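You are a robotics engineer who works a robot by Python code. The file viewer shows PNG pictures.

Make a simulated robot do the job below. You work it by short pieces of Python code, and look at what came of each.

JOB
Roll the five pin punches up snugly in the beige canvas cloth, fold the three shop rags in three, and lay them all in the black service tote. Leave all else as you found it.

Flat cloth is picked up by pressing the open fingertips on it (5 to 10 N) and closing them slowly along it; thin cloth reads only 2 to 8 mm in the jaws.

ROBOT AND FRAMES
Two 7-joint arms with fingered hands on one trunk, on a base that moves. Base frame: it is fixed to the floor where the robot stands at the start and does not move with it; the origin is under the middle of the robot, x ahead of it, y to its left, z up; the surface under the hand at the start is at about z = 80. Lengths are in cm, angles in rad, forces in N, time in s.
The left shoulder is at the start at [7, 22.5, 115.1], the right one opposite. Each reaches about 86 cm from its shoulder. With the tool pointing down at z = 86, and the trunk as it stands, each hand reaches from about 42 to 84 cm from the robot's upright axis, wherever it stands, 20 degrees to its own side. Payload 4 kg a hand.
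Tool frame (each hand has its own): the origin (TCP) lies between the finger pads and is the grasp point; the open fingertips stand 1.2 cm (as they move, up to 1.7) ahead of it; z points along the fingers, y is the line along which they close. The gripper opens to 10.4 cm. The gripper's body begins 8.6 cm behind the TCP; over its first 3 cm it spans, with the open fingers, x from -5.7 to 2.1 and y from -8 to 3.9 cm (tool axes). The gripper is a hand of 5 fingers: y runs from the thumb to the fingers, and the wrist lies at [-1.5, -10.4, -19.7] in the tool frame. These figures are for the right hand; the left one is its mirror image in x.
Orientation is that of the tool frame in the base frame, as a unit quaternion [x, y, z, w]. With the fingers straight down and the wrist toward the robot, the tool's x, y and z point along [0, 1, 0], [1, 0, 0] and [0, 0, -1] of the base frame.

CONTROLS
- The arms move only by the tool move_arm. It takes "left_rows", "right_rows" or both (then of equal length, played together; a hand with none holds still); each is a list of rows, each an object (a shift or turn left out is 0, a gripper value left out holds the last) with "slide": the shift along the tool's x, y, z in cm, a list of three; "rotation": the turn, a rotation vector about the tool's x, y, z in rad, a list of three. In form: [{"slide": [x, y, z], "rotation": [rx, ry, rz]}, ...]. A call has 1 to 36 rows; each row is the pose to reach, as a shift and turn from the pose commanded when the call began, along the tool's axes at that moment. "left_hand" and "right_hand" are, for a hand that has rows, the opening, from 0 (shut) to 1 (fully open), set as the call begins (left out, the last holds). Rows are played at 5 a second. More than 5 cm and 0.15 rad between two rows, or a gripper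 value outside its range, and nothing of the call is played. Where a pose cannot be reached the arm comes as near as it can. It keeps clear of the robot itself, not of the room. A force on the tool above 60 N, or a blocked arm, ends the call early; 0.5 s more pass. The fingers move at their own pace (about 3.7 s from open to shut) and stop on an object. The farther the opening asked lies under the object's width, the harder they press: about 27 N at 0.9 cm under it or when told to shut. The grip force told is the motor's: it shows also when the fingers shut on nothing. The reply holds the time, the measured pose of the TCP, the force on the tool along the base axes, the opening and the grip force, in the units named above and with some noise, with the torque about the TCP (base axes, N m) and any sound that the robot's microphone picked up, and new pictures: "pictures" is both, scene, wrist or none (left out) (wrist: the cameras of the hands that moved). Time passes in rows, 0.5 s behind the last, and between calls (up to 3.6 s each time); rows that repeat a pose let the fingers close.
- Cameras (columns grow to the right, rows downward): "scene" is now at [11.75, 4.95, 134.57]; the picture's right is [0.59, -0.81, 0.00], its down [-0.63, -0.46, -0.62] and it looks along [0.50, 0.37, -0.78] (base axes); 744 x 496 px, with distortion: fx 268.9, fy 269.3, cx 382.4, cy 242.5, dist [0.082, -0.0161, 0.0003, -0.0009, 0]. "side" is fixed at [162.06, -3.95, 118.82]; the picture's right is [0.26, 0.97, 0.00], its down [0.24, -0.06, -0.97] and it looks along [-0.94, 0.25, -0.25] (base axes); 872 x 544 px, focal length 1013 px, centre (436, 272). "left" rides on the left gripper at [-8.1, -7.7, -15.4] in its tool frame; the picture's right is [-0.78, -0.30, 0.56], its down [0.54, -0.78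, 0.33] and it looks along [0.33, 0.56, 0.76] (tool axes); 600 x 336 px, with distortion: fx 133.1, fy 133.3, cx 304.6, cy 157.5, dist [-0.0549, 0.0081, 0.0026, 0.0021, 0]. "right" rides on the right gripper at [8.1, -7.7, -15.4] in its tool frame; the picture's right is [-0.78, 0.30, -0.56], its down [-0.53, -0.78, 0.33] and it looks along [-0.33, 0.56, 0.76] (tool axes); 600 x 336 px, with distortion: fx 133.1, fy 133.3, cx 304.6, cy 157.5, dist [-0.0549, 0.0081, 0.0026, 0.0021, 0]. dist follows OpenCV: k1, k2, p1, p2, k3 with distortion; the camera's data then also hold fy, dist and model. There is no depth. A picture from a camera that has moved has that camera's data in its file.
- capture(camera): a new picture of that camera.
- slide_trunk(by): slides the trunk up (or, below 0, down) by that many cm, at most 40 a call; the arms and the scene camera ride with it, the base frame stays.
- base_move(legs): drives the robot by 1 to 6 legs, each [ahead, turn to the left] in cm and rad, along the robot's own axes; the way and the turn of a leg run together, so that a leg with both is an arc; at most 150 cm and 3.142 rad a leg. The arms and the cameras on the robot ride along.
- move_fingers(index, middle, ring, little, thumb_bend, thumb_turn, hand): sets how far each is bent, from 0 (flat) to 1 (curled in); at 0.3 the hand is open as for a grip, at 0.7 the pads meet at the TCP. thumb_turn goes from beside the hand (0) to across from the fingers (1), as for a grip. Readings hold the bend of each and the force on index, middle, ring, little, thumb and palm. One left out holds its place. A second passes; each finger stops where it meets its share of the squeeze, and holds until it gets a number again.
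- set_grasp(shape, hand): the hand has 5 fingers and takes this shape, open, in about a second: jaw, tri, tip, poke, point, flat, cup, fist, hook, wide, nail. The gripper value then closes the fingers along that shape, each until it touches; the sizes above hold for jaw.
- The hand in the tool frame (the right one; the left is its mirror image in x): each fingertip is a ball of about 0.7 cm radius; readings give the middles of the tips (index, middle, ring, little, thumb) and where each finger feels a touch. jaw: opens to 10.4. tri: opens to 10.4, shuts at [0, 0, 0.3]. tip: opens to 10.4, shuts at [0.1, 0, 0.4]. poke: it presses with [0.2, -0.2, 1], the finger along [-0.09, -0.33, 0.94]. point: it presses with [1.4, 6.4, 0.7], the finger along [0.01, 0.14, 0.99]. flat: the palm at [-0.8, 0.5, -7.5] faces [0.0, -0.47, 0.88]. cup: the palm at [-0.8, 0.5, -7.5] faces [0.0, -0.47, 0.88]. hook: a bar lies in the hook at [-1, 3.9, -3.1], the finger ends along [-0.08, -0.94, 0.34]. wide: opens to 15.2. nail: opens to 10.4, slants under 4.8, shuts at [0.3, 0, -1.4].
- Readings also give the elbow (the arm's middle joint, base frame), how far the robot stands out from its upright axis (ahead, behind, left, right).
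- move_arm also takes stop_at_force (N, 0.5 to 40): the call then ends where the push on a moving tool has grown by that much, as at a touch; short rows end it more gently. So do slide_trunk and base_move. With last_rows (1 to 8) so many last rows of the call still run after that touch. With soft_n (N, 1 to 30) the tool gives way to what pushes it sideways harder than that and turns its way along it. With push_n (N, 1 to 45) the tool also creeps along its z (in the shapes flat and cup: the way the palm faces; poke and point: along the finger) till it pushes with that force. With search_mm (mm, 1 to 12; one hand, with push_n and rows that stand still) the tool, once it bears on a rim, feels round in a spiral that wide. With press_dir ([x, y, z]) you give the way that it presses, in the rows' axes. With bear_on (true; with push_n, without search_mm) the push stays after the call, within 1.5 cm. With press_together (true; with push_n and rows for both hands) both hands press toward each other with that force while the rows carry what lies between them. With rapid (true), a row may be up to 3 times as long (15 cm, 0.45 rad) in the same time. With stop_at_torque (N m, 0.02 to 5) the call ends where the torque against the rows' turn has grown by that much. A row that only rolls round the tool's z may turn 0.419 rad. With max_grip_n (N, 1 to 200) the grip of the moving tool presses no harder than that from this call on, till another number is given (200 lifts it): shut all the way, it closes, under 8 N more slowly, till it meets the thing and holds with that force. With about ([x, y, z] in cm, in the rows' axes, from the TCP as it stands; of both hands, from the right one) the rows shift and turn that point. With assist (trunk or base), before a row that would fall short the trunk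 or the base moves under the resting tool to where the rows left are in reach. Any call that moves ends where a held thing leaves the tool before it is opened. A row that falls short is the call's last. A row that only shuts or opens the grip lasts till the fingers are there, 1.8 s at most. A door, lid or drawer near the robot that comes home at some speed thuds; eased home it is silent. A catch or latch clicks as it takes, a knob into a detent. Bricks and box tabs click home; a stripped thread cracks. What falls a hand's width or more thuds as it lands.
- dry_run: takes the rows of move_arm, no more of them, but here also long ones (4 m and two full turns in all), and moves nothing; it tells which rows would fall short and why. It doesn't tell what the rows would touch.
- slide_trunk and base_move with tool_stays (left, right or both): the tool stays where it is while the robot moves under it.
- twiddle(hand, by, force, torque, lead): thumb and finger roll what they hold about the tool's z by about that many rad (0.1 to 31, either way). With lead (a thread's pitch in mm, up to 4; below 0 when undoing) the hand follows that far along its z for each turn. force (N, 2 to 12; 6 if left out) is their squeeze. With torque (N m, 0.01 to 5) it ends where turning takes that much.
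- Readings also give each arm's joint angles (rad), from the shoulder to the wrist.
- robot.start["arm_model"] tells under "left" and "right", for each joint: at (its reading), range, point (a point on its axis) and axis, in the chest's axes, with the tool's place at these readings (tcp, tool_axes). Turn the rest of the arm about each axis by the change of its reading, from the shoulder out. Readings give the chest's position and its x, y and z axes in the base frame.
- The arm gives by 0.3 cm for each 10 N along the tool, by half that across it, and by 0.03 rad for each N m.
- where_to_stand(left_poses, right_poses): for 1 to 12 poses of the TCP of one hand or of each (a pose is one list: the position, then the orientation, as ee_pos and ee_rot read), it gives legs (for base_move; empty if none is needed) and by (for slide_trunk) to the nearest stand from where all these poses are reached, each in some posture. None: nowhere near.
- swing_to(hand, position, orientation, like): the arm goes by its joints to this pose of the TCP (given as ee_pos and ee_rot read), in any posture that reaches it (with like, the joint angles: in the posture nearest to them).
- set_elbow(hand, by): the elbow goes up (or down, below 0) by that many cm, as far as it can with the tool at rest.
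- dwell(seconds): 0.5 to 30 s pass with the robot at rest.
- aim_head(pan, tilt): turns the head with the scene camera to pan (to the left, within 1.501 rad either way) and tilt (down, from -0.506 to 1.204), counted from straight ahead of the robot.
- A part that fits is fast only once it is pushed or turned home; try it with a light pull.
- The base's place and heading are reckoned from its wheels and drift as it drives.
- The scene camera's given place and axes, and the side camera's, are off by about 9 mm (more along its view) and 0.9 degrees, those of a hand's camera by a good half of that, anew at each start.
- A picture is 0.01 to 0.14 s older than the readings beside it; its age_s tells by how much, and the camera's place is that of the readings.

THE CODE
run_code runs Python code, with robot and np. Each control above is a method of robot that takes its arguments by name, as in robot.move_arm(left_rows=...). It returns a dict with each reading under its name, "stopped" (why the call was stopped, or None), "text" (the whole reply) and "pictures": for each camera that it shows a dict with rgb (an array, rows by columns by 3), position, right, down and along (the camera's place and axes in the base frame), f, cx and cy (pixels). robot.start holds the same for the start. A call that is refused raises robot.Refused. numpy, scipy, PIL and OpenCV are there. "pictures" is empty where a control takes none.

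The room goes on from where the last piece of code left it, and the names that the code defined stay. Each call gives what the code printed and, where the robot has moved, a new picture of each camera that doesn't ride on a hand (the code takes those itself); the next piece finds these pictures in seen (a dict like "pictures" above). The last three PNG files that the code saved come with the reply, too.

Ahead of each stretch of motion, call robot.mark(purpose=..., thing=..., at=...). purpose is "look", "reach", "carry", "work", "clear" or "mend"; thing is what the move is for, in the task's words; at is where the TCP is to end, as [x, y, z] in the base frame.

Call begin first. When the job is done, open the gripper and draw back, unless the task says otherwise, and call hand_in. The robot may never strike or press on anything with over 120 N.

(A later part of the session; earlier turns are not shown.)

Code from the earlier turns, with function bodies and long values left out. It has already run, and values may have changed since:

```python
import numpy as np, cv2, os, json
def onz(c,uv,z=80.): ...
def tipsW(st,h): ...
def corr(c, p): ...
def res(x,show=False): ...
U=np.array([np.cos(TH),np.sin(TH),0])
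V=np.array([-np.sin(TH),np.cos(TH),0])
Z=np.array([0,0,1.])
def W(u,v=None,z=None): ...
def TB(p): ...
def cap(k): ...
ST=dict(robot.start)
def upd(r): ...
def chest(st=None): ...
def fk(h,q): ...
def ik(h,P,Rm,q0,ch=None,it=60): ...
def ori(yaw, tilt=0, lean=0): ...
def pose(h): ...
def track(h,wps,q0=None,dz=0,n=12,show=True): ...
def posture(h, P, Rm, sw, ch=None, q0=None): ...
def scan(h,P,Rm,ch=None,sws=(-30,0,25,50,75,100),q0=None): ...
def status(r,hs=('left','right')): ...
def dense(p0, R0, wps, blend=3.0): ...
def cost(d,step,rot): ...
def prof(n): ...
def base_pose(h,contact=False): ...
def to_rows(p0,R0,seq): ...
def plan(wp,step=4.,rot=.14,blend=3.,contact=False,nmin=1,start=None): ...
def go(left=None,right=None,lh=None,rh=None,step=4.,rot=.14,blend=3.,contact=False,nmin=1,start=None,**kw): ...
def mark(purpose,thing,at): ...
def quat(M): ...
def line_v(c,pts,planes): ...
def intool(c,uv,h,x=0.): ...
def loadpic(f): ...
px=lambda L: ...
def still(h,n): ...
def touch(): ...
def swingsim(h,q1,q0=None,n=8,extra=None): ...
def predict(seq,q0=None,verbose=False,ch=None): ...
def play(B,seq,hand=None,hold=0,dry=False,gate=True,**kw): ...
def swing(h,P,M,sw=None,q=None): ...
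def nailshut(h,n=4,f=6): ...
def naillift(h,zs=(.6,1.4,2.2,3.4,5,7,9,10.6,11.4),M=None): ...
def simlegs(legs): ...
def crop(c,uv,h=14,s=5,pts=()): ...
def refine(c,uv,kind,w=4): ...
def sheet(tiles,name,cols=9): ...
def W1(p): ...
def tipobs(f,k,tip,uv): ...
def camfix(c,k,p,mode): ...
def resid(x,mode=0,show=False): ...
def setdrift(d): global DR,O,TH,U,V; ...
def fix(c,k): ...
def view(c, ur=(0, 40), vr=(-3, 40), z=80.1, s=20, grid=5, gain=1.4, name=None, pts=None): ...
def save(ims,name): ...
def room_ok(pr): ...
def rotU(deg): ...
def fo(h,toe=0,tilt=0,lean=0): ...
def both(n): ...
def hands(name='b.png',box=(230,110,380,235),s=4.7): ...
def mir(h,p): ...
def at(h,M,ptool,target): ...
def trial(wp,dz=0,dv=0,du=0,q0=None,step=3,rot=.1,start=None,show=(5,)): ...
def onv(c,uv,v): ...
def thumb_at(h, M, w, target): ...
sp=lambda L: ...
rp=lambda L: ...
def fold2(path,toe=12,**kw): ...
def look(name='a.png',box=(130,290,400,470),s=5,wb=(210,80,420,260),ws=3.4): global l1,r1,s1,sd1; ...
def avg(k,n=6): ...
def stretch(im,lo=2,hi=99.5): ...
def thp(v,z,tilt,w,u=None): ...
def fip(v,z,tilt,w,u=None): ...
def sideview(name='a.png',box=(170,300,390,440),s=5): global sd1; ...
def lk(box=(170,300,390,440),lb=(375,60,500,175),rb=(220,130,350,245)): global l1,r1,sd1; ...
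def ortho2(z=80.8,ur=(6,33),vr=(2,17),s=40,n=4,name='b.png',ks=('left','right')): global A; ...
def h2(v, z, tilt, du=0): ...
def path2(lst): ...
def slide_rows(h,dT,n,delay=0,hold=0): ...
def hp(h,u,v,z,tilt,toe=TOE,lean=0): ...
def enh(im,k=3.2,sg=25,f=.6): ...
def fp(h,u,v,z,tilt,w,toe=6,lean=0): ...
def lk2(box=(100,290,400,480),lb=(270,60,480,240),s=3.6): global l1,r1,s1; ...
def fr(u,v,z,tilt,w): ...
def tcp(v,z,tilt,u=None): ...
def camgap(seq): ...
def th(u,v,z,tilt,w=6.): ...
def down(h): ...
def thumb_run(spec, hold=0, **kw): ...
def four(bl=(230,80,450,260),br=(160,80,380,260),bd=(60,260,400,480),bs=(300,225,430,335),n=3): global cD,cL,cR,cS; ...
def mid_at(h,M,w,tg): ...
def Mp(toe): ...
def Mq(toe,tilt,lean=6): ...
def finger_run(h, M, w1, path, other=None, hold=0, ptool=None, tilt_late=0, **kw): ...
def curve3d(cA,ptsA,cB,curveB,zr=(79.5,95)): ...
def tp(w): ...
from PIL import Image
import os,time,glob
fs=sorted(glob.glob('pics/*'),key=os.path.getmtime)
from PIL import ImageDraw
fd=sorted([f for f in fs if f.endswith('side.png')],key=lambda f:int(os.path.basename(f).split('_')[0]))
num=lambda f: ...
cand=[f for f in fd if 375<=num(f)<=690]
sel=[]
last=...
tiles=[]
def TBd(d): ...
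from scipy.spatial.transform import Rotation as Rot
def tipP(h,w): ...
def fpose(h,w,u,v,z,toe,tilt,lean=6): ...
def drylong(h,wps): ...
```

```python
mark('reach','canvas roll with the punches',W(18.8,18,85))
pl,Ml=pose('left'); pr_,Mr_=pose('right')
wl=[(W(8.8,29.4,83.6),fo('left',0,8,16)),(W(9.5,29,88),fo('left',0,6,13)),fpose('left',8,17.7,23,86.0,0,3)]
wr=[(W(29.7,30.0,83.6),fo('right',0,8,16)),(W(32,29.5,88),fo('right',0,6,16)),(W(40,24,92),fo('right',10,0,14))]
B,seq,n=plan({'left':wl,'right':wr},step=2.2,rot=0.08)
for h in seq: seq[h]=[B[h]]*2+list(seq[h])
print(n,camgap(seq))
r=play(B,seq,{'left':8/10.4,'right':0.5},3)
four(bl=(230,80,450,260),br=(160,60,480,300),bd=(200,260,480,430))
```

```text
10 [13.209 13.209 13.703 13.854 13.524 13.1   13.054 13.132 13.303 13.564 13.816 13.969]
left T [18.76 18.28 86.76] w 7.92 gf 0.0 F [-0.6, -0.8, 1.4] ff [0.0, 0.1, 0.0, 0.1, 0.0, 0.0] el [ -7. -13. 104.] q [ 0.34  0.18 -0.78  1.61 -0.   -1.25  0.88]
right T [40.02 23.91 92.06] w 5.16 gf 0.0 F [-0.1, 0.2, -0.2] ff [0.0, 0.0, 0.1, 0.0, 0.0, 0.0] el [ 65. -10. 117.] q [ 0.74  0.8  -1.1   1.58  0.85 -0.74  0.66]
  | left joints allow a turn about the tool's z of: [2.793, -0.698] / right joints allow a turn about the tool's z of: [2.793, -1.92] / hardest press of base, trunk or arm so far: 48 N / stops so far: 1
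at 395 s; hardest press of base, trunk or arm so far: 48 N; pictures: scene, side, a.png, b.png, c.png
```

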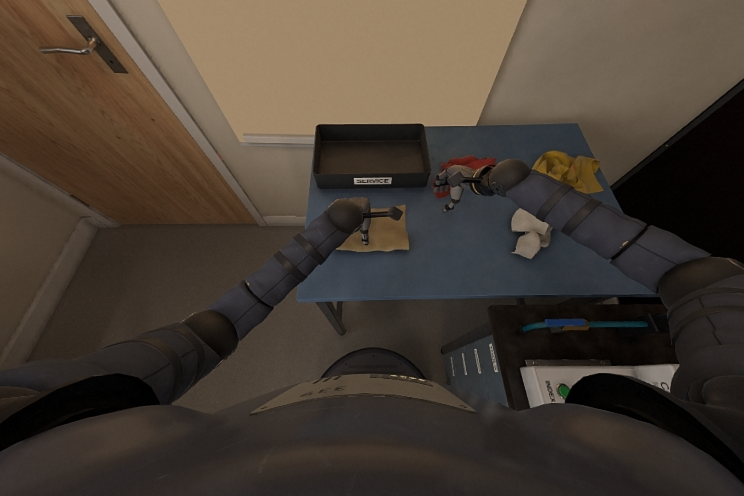

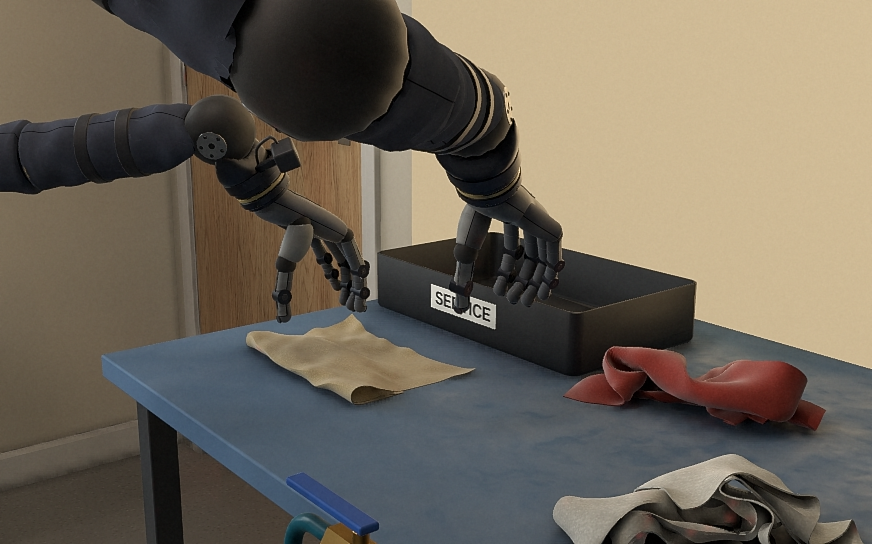

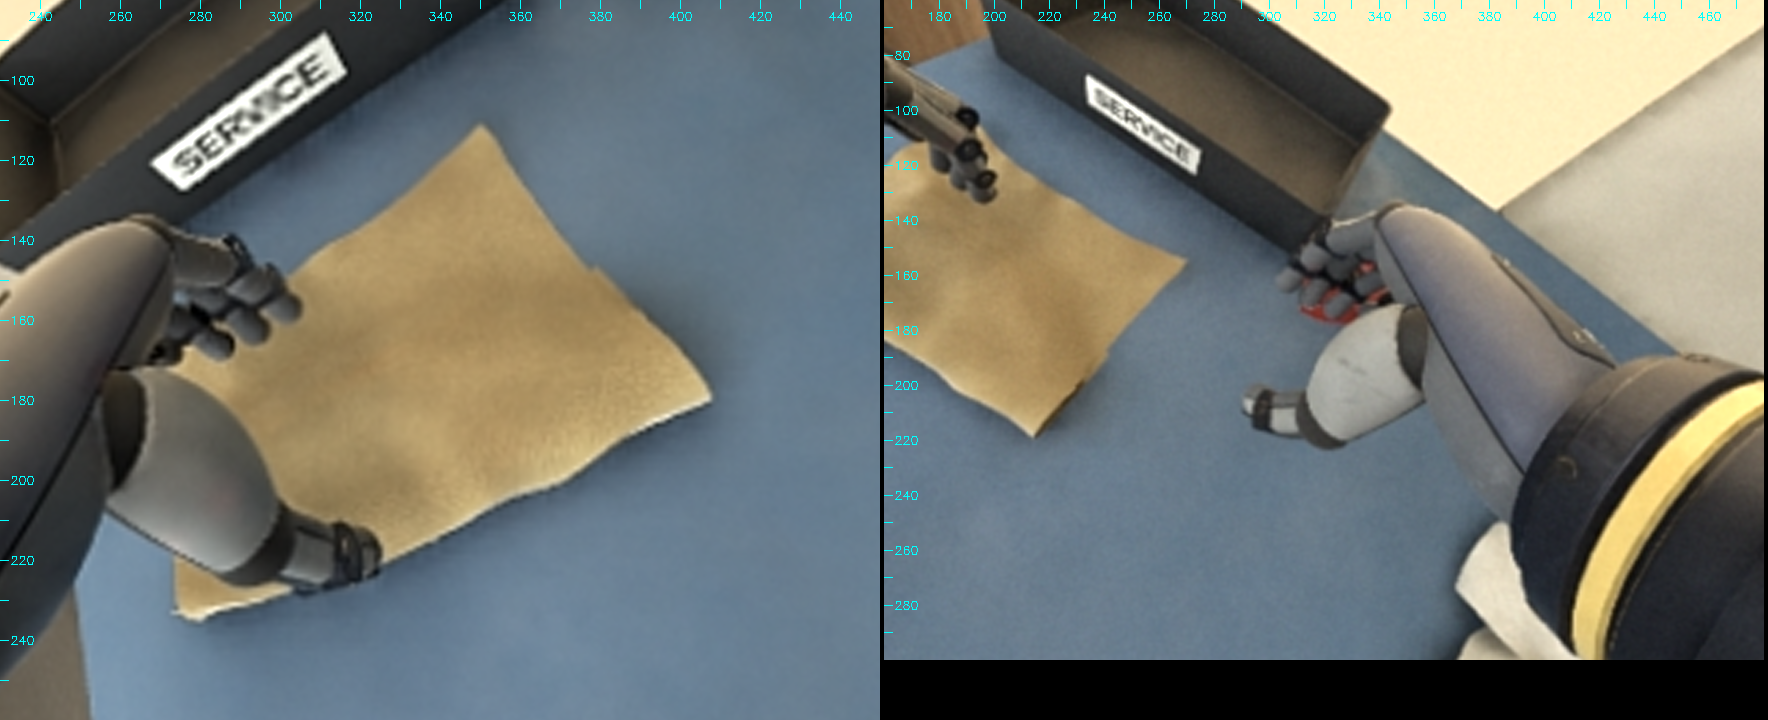

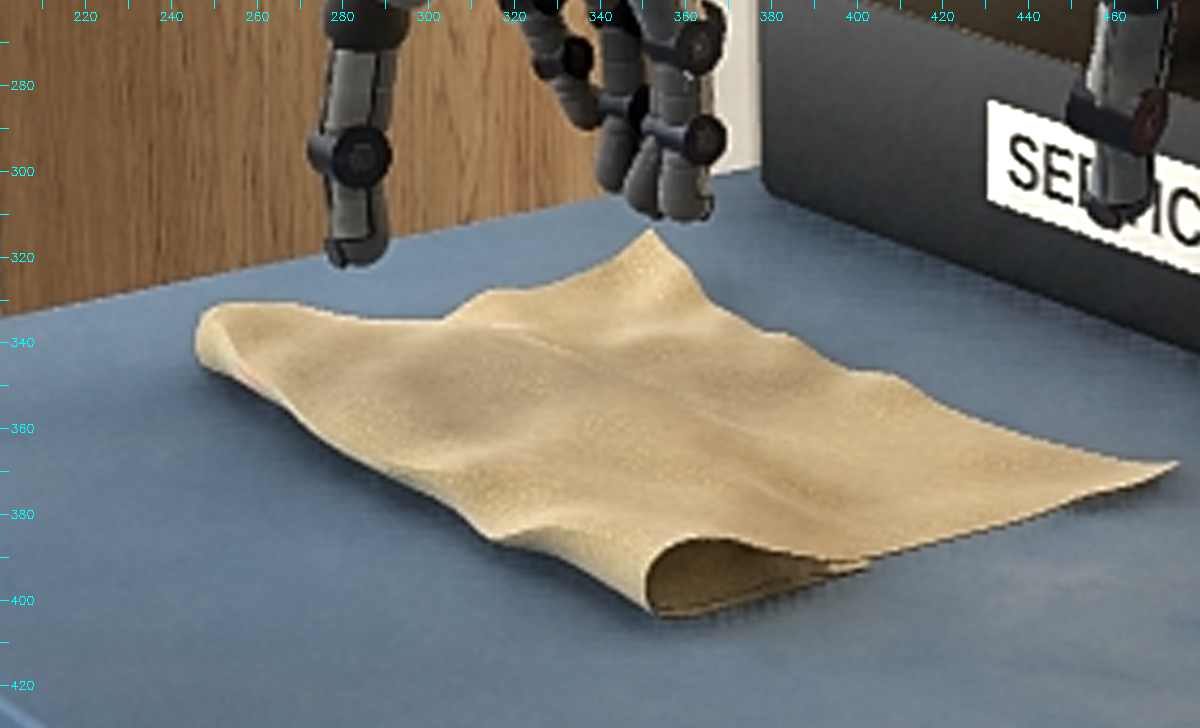

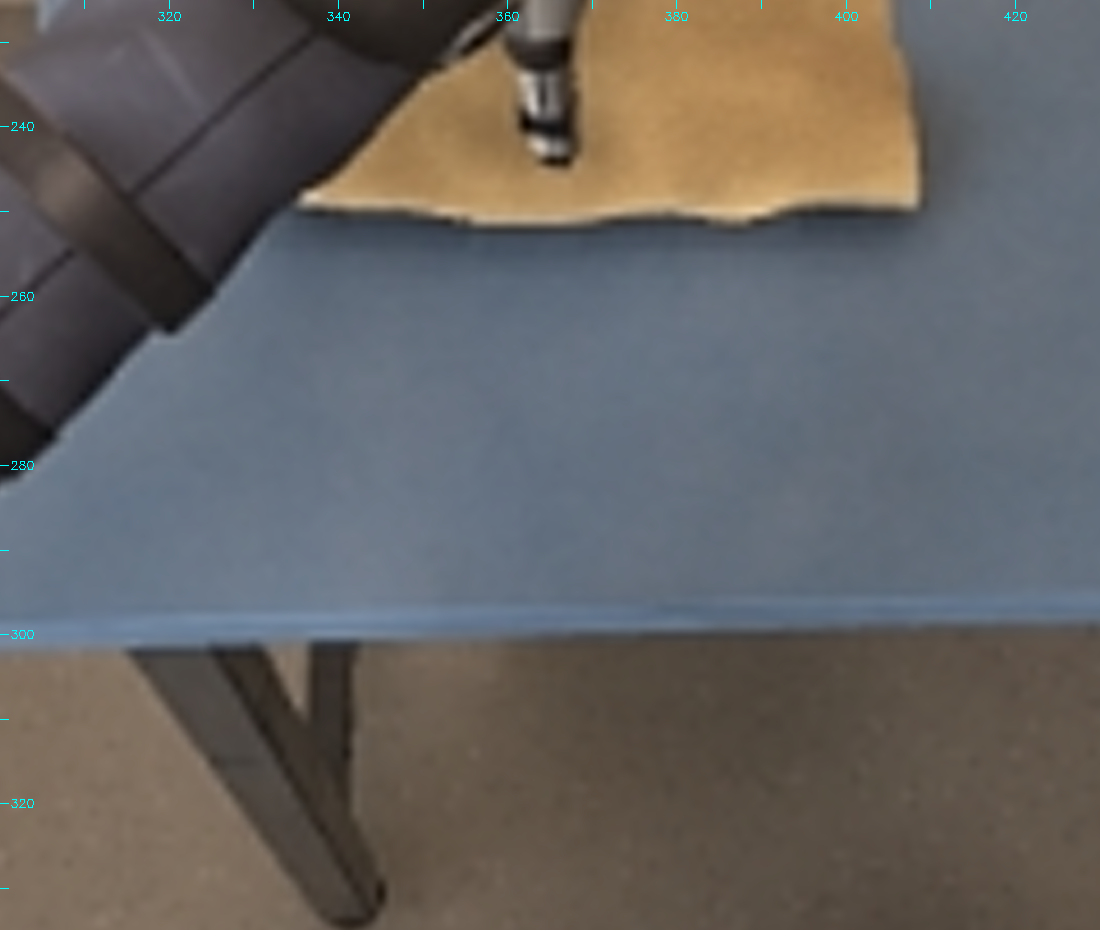

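```python
cL=avg('left',8); cR=avg('right',8); cS=avg('scene',8); cD=avg('side',8)
ims=[view(c_,ur=(4,36),vr=(10,33),z=81.2,s=24,grid=5,gain=1.3) for c_ in (cL,cR,cS,cD)]
ims=[np.array(i) for i in ims]
im=np.vstack([np.hstack(ims[:2]),np.hstack(ims[2:])])
Image.fromarray(im.astype(np.uint8)).save('a.png')
Image.fromarray(np.array(enh(im)).astype(np.uint8)).save('b.png')
print(np.round(tipsW(ST,'left'),2)); print(ST['left_fingertips'])
for p in ((352,403),(403,392),(315,386),(475,368),(250,346)): print(p,TB(onz(cD,p,80.2)).round(1))
```

```text
[[51.82 18.8  86.19]
 [50.24 18.23 85.99]
 [48.64 17.54 86.26]
 [47.03 17.03 87.53]
 [54.87  9.82 86.69]]
[[-0.59, 4.68, 0.42], [1.1, 4.77, 0.43], [2.8, 4.74, -0.03], [4.34, 4.84, -1.48], [0.06, -4.79, 0.29]]
(352, 403) [[30.7 14.4 80.2]]
(403, 392) [[31.4 20.3 80.2]]
(315, 386) [[24.3 14.  80.2]]
(475, 368) [[30.4 31.1 80.2]]
(250, 346) [[ 8.1 14.9 80.2]]
at 395 s; hardest press of base, trunk or arm so far: 48 N; pictures: a.png, b.png
```

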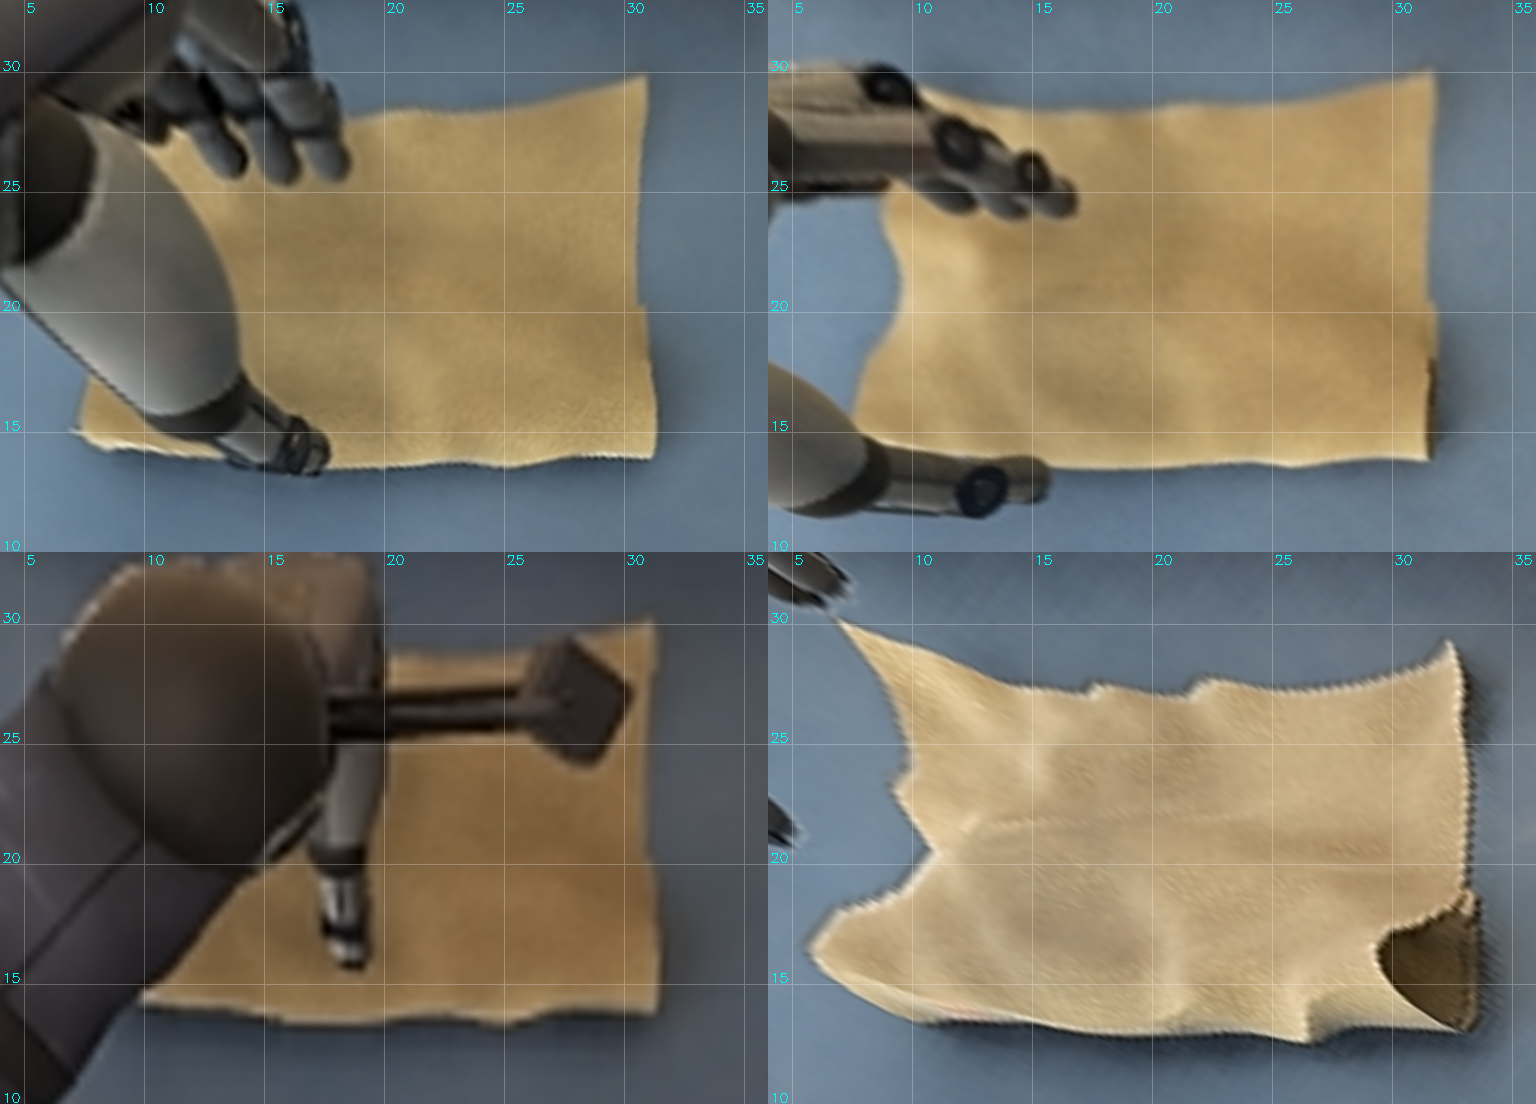

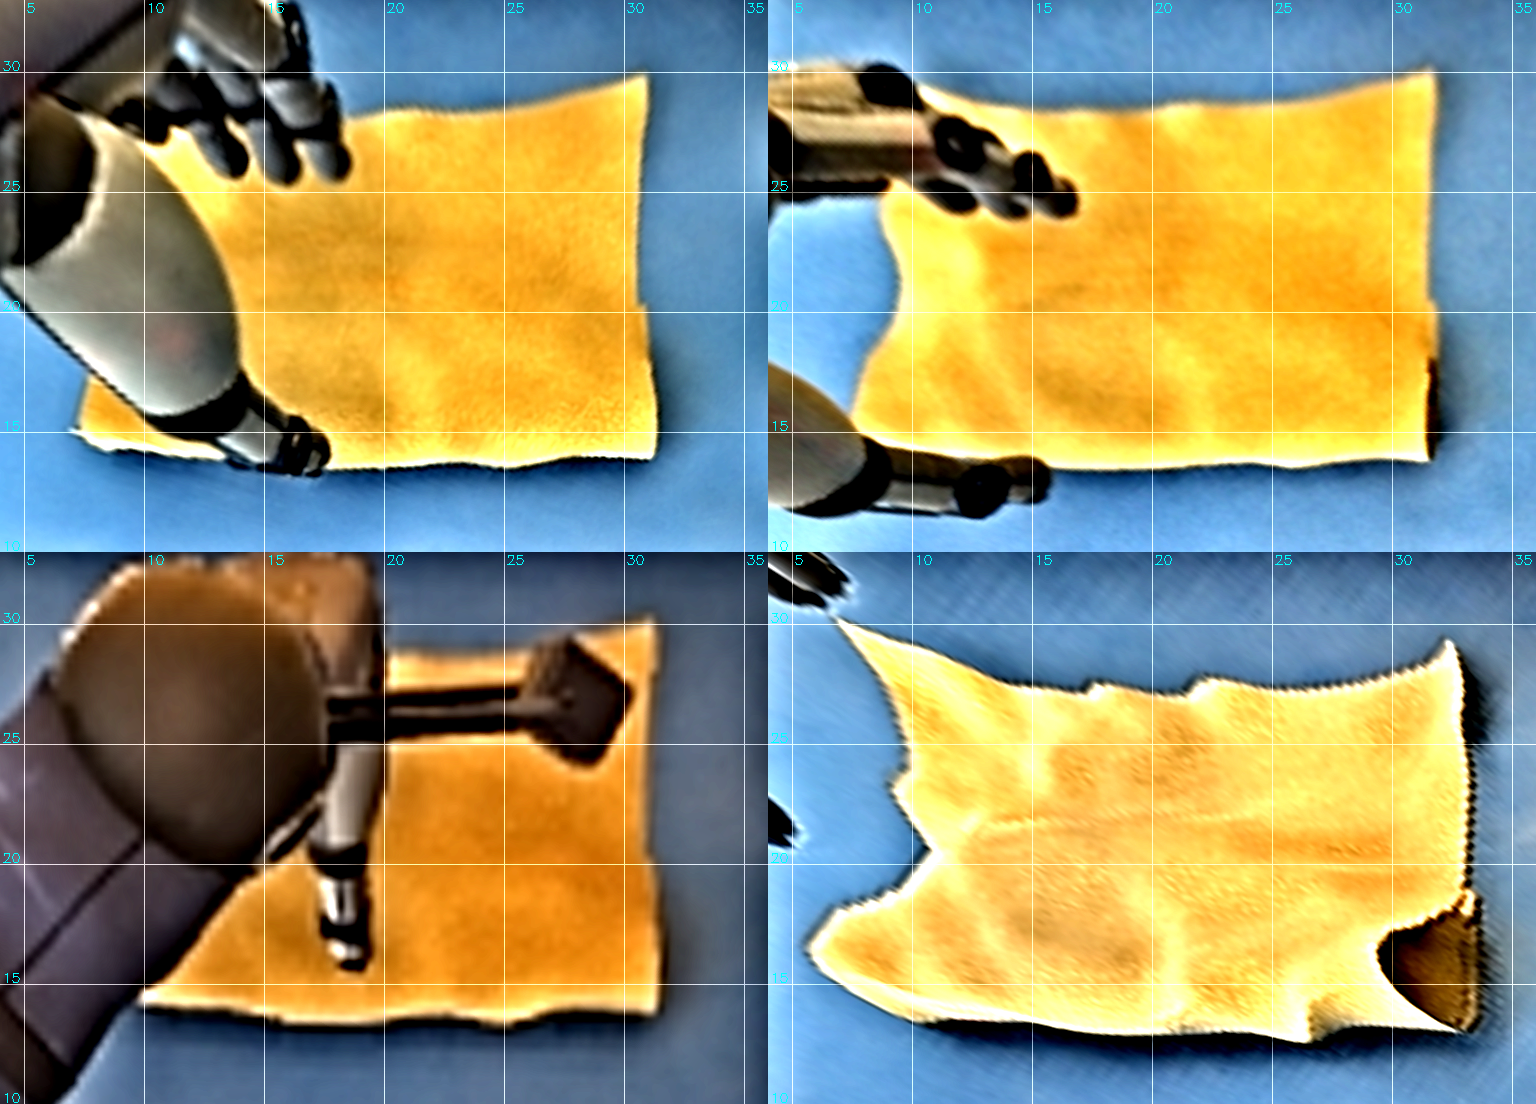

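```python
mark('carry','canvas roll with the punches',W(18.8,12,81.3))
UC=17.8
wl=[fpose('left',8,UC,22.3,82.5,0,3),fpose('left',8,UC,22.0,80.7,0,3),fpose('left',8,UC,20.5,80.68,0,3),fpose('left',8,UC,16.5,80.68,0,3)]
B,seq,n=plan({'left':wl},step=0.9,blend=0.5)
print(n)
r=play(B,seq,None,0)
print([TB(p).round(2) for p in tipsW(ST,'left')])
four(bl=(230,80,450,260),br=(130,100,350,280),bd=(170,260,450,430))
```

```text
14
left T [18.8  11.82 81.54] w 7.86 gf 0.0 F [-2.5, 2.0, 3.0] ff [0.0, 0.0, 0.0, 0.1, 0.1, 0.1] el [ -8. -18. 102.] q [ 0.18  0.22 -0.83  1.65 -0.14 -1.16  0.97]
  | left joints allow a turn about the tool's z of: [3.84, -0.698] / hardest press of base, trunk or arm so far: 48 N / stops so far: 1
[array([19.43, 16.47, 80.94]), array([17.75, 16.56, 80.76]), array([16.01, 16.54, 81.05]), array([14.34, 16.71, 82.33]), array([18.76,  7.02, 81.49])]
at 399 s; hardest press of base, trunk or arm so far: 48 N; pictures: scene, side, a.png, b.png, c.png
```

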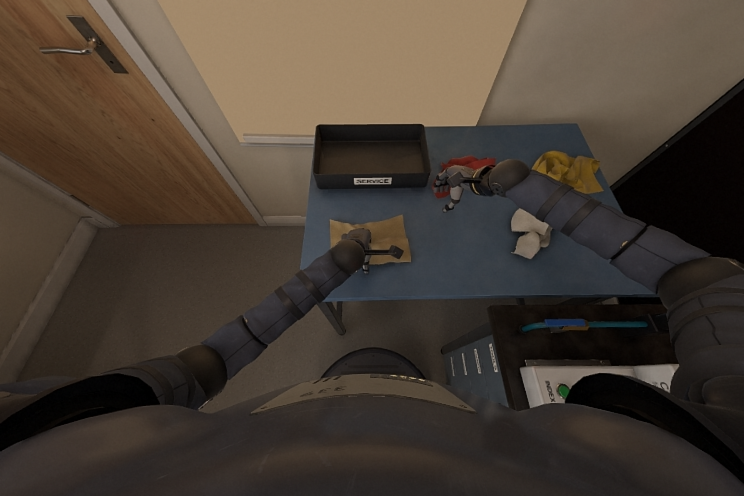

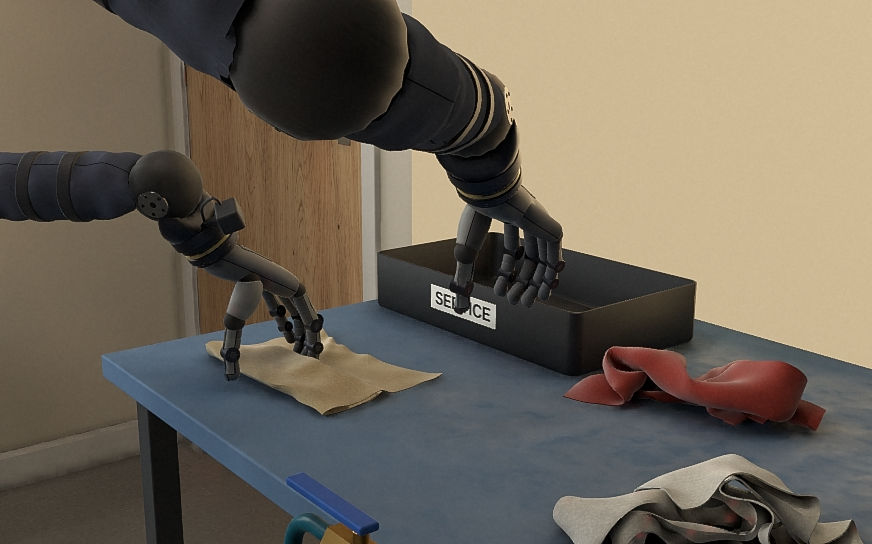

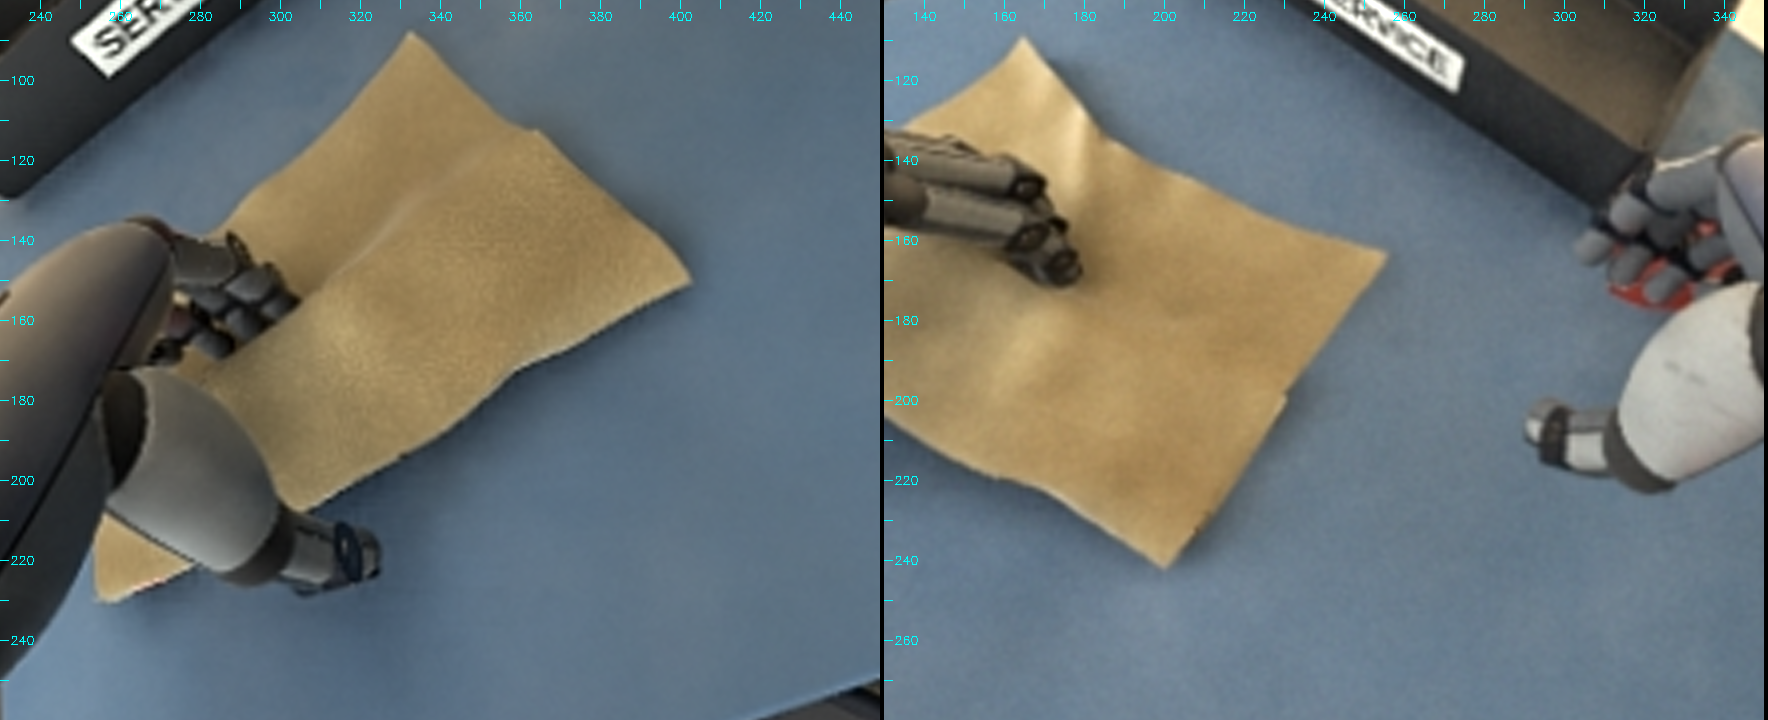

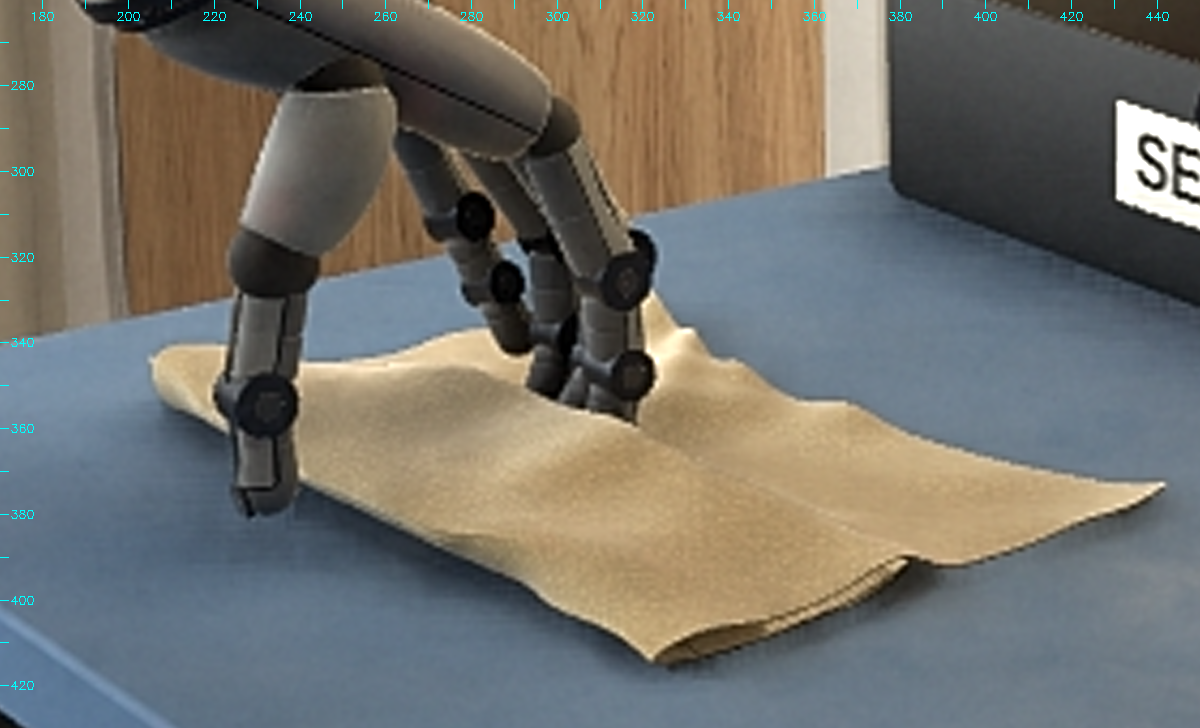

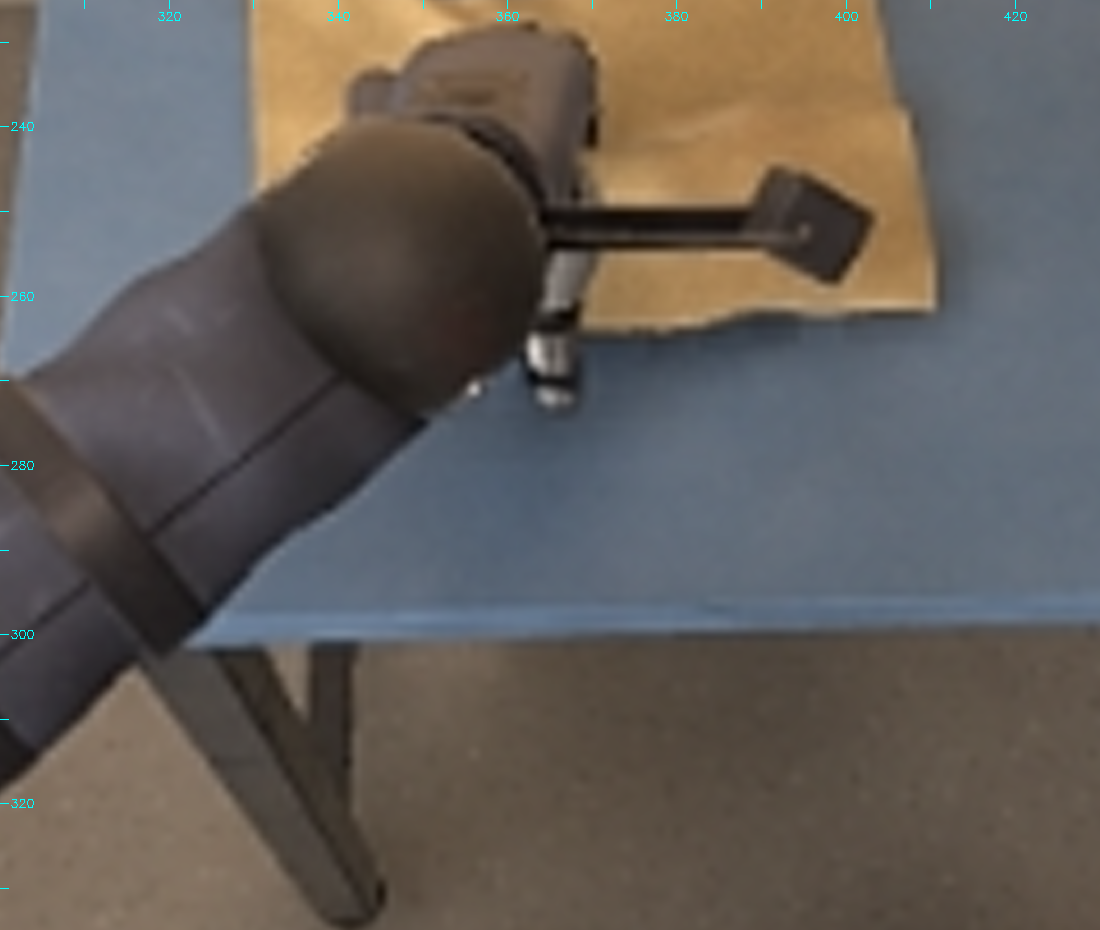

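```python
def orth4(ur,vr,z=80.8,s=24,name='a.png',n=4,ks=('left','right','scene','side'),gain=1.3,grid=5):
    global cL,cR,cS,cD
    cs={k:avg(k,n) for k in ks}
    cL=cs.get('left',cL); cR=cs.get('right',cR); cS=cs.get('scene',cS); cD=cs.get('side',cD)
    ims=[np.array(view(cs[k],ur=ur,vr=vr,z=z,s=s,grid=grid,gain=gain)) for k in ks]
    if len(ims)==4: im=np.vstack([np.hstack(ims[:2]),np.hstack(ims[2:])])
    else: im=np.hstack(ims)
    Image.fromarray(im.astype(np.uint8)).save(name)
orth4((4,36),(5,30))
for p in ((323,414),(381,391),(441,373),(206,346)): print(p,TB(onz(cD,p,80.2)).round(1))
```

```text
(323, 414) [[31.4 10.5 80.2]]
(381, 391) [[29.7 18.7 80.2]]
(441, 373) [[29.3 27.1 80.2]]
(206, 346) [[ 4.9 10.7 80.2]]
at 399 s; hardest press of base, trunk or arm so far: 48 N; pictures: a.png
```

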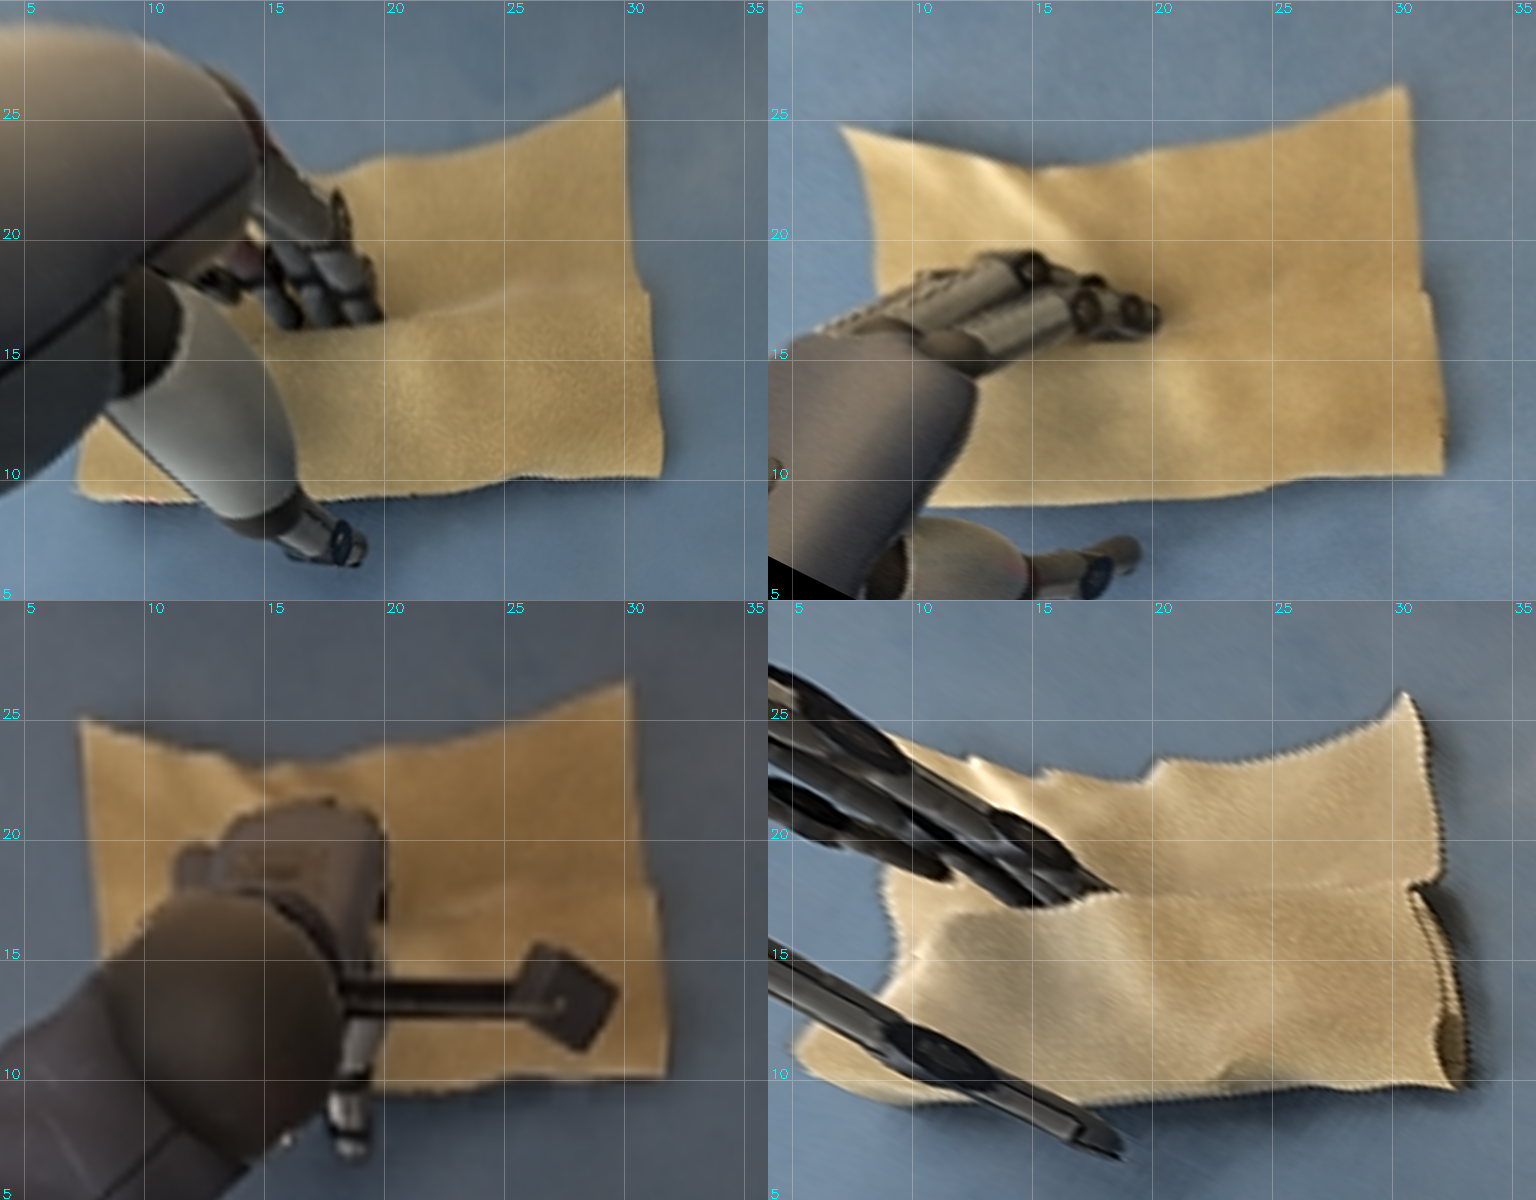

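```python
mark('carry','canvas roll with the punches',W(18.8,3,79))
UC=17.75
wl=[fpose('left',8,UC,8.25,80.68,0,2)]
for t in (-6,-12,-18,-23,-28):
    wl.append(fpose('left',8,UC,min(8.15,9.5*np.cos(np.radians(t))-1.25),80.68,0,t))
B,seq,n=plan({'left':wl},step=1.1,rot=0.07,blend=0.2,contact=True)
for P,M in seq['left'][::2]: print(TB(P+M@np.array([0,-4.8,0.29])).round(1),TB(P+M@tipP('left',8)).round(2),end=' | ')
print(n)
r=play(B,seq,None,0,stop_at_force=None) if False else play(B,seq,None,0)
print([TB(p).round(2) for p in tipsW(ST,'left')])
four(bl=(230,80,450,260),br=(60,140,280,320),bd=(100,280,380,470))
```

```text
[18.8  6.3 81.4] [17.77 15.87 80.7 ] | [18.8  4.3 81.3] [17.77 13.79 80.69] | [18.8  2.2 81.3] [17.76 11.7  80.69] | [18.8  0.1 81.3] [17.75  9.62 80.68] | [18.8 -1.3 80.8] [17.75  8.23 80.68] | [18.8 -1.4 79.5] [17.75  8.11 80.68] | [18.8 -1.4 78.3] [17.75  7.88 80.68] | [18.8 -1.4 77.1] [17.75  7.45 80.68] | [18.8 -1.4 76.4] [17.75  7.14 80.68] | 17
left T [18.82  2.75 79.08] w 7.95 gf 0.0 F [0.1, 2.3, 5.1] ff [0.0, 0.0, 0.0, 0.1, 0.1, 0.0] el [-10. -31. 102.] q [-0.2   0.27 -0.97  1.61 -1.26 -0.89  1.71]
  | left joints allow a turn about the tool's z of: [2.443, -0.873] / hardest press of base, trunk or arm so far: 48 N / stops so far: 1
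[array([19.46,  7.3 , 81.12]), array([17.73,  7.21, 80.83]), array([16.  ,  7.04, 81.06]), array([14.31,  6.51, 82.23]), array([18.83, -1.35, 76.57])]
at 403 s; hardest press of base, trunk or arm so far: 48 N; pictures: scene, side, a.png, b.png, c.png
```

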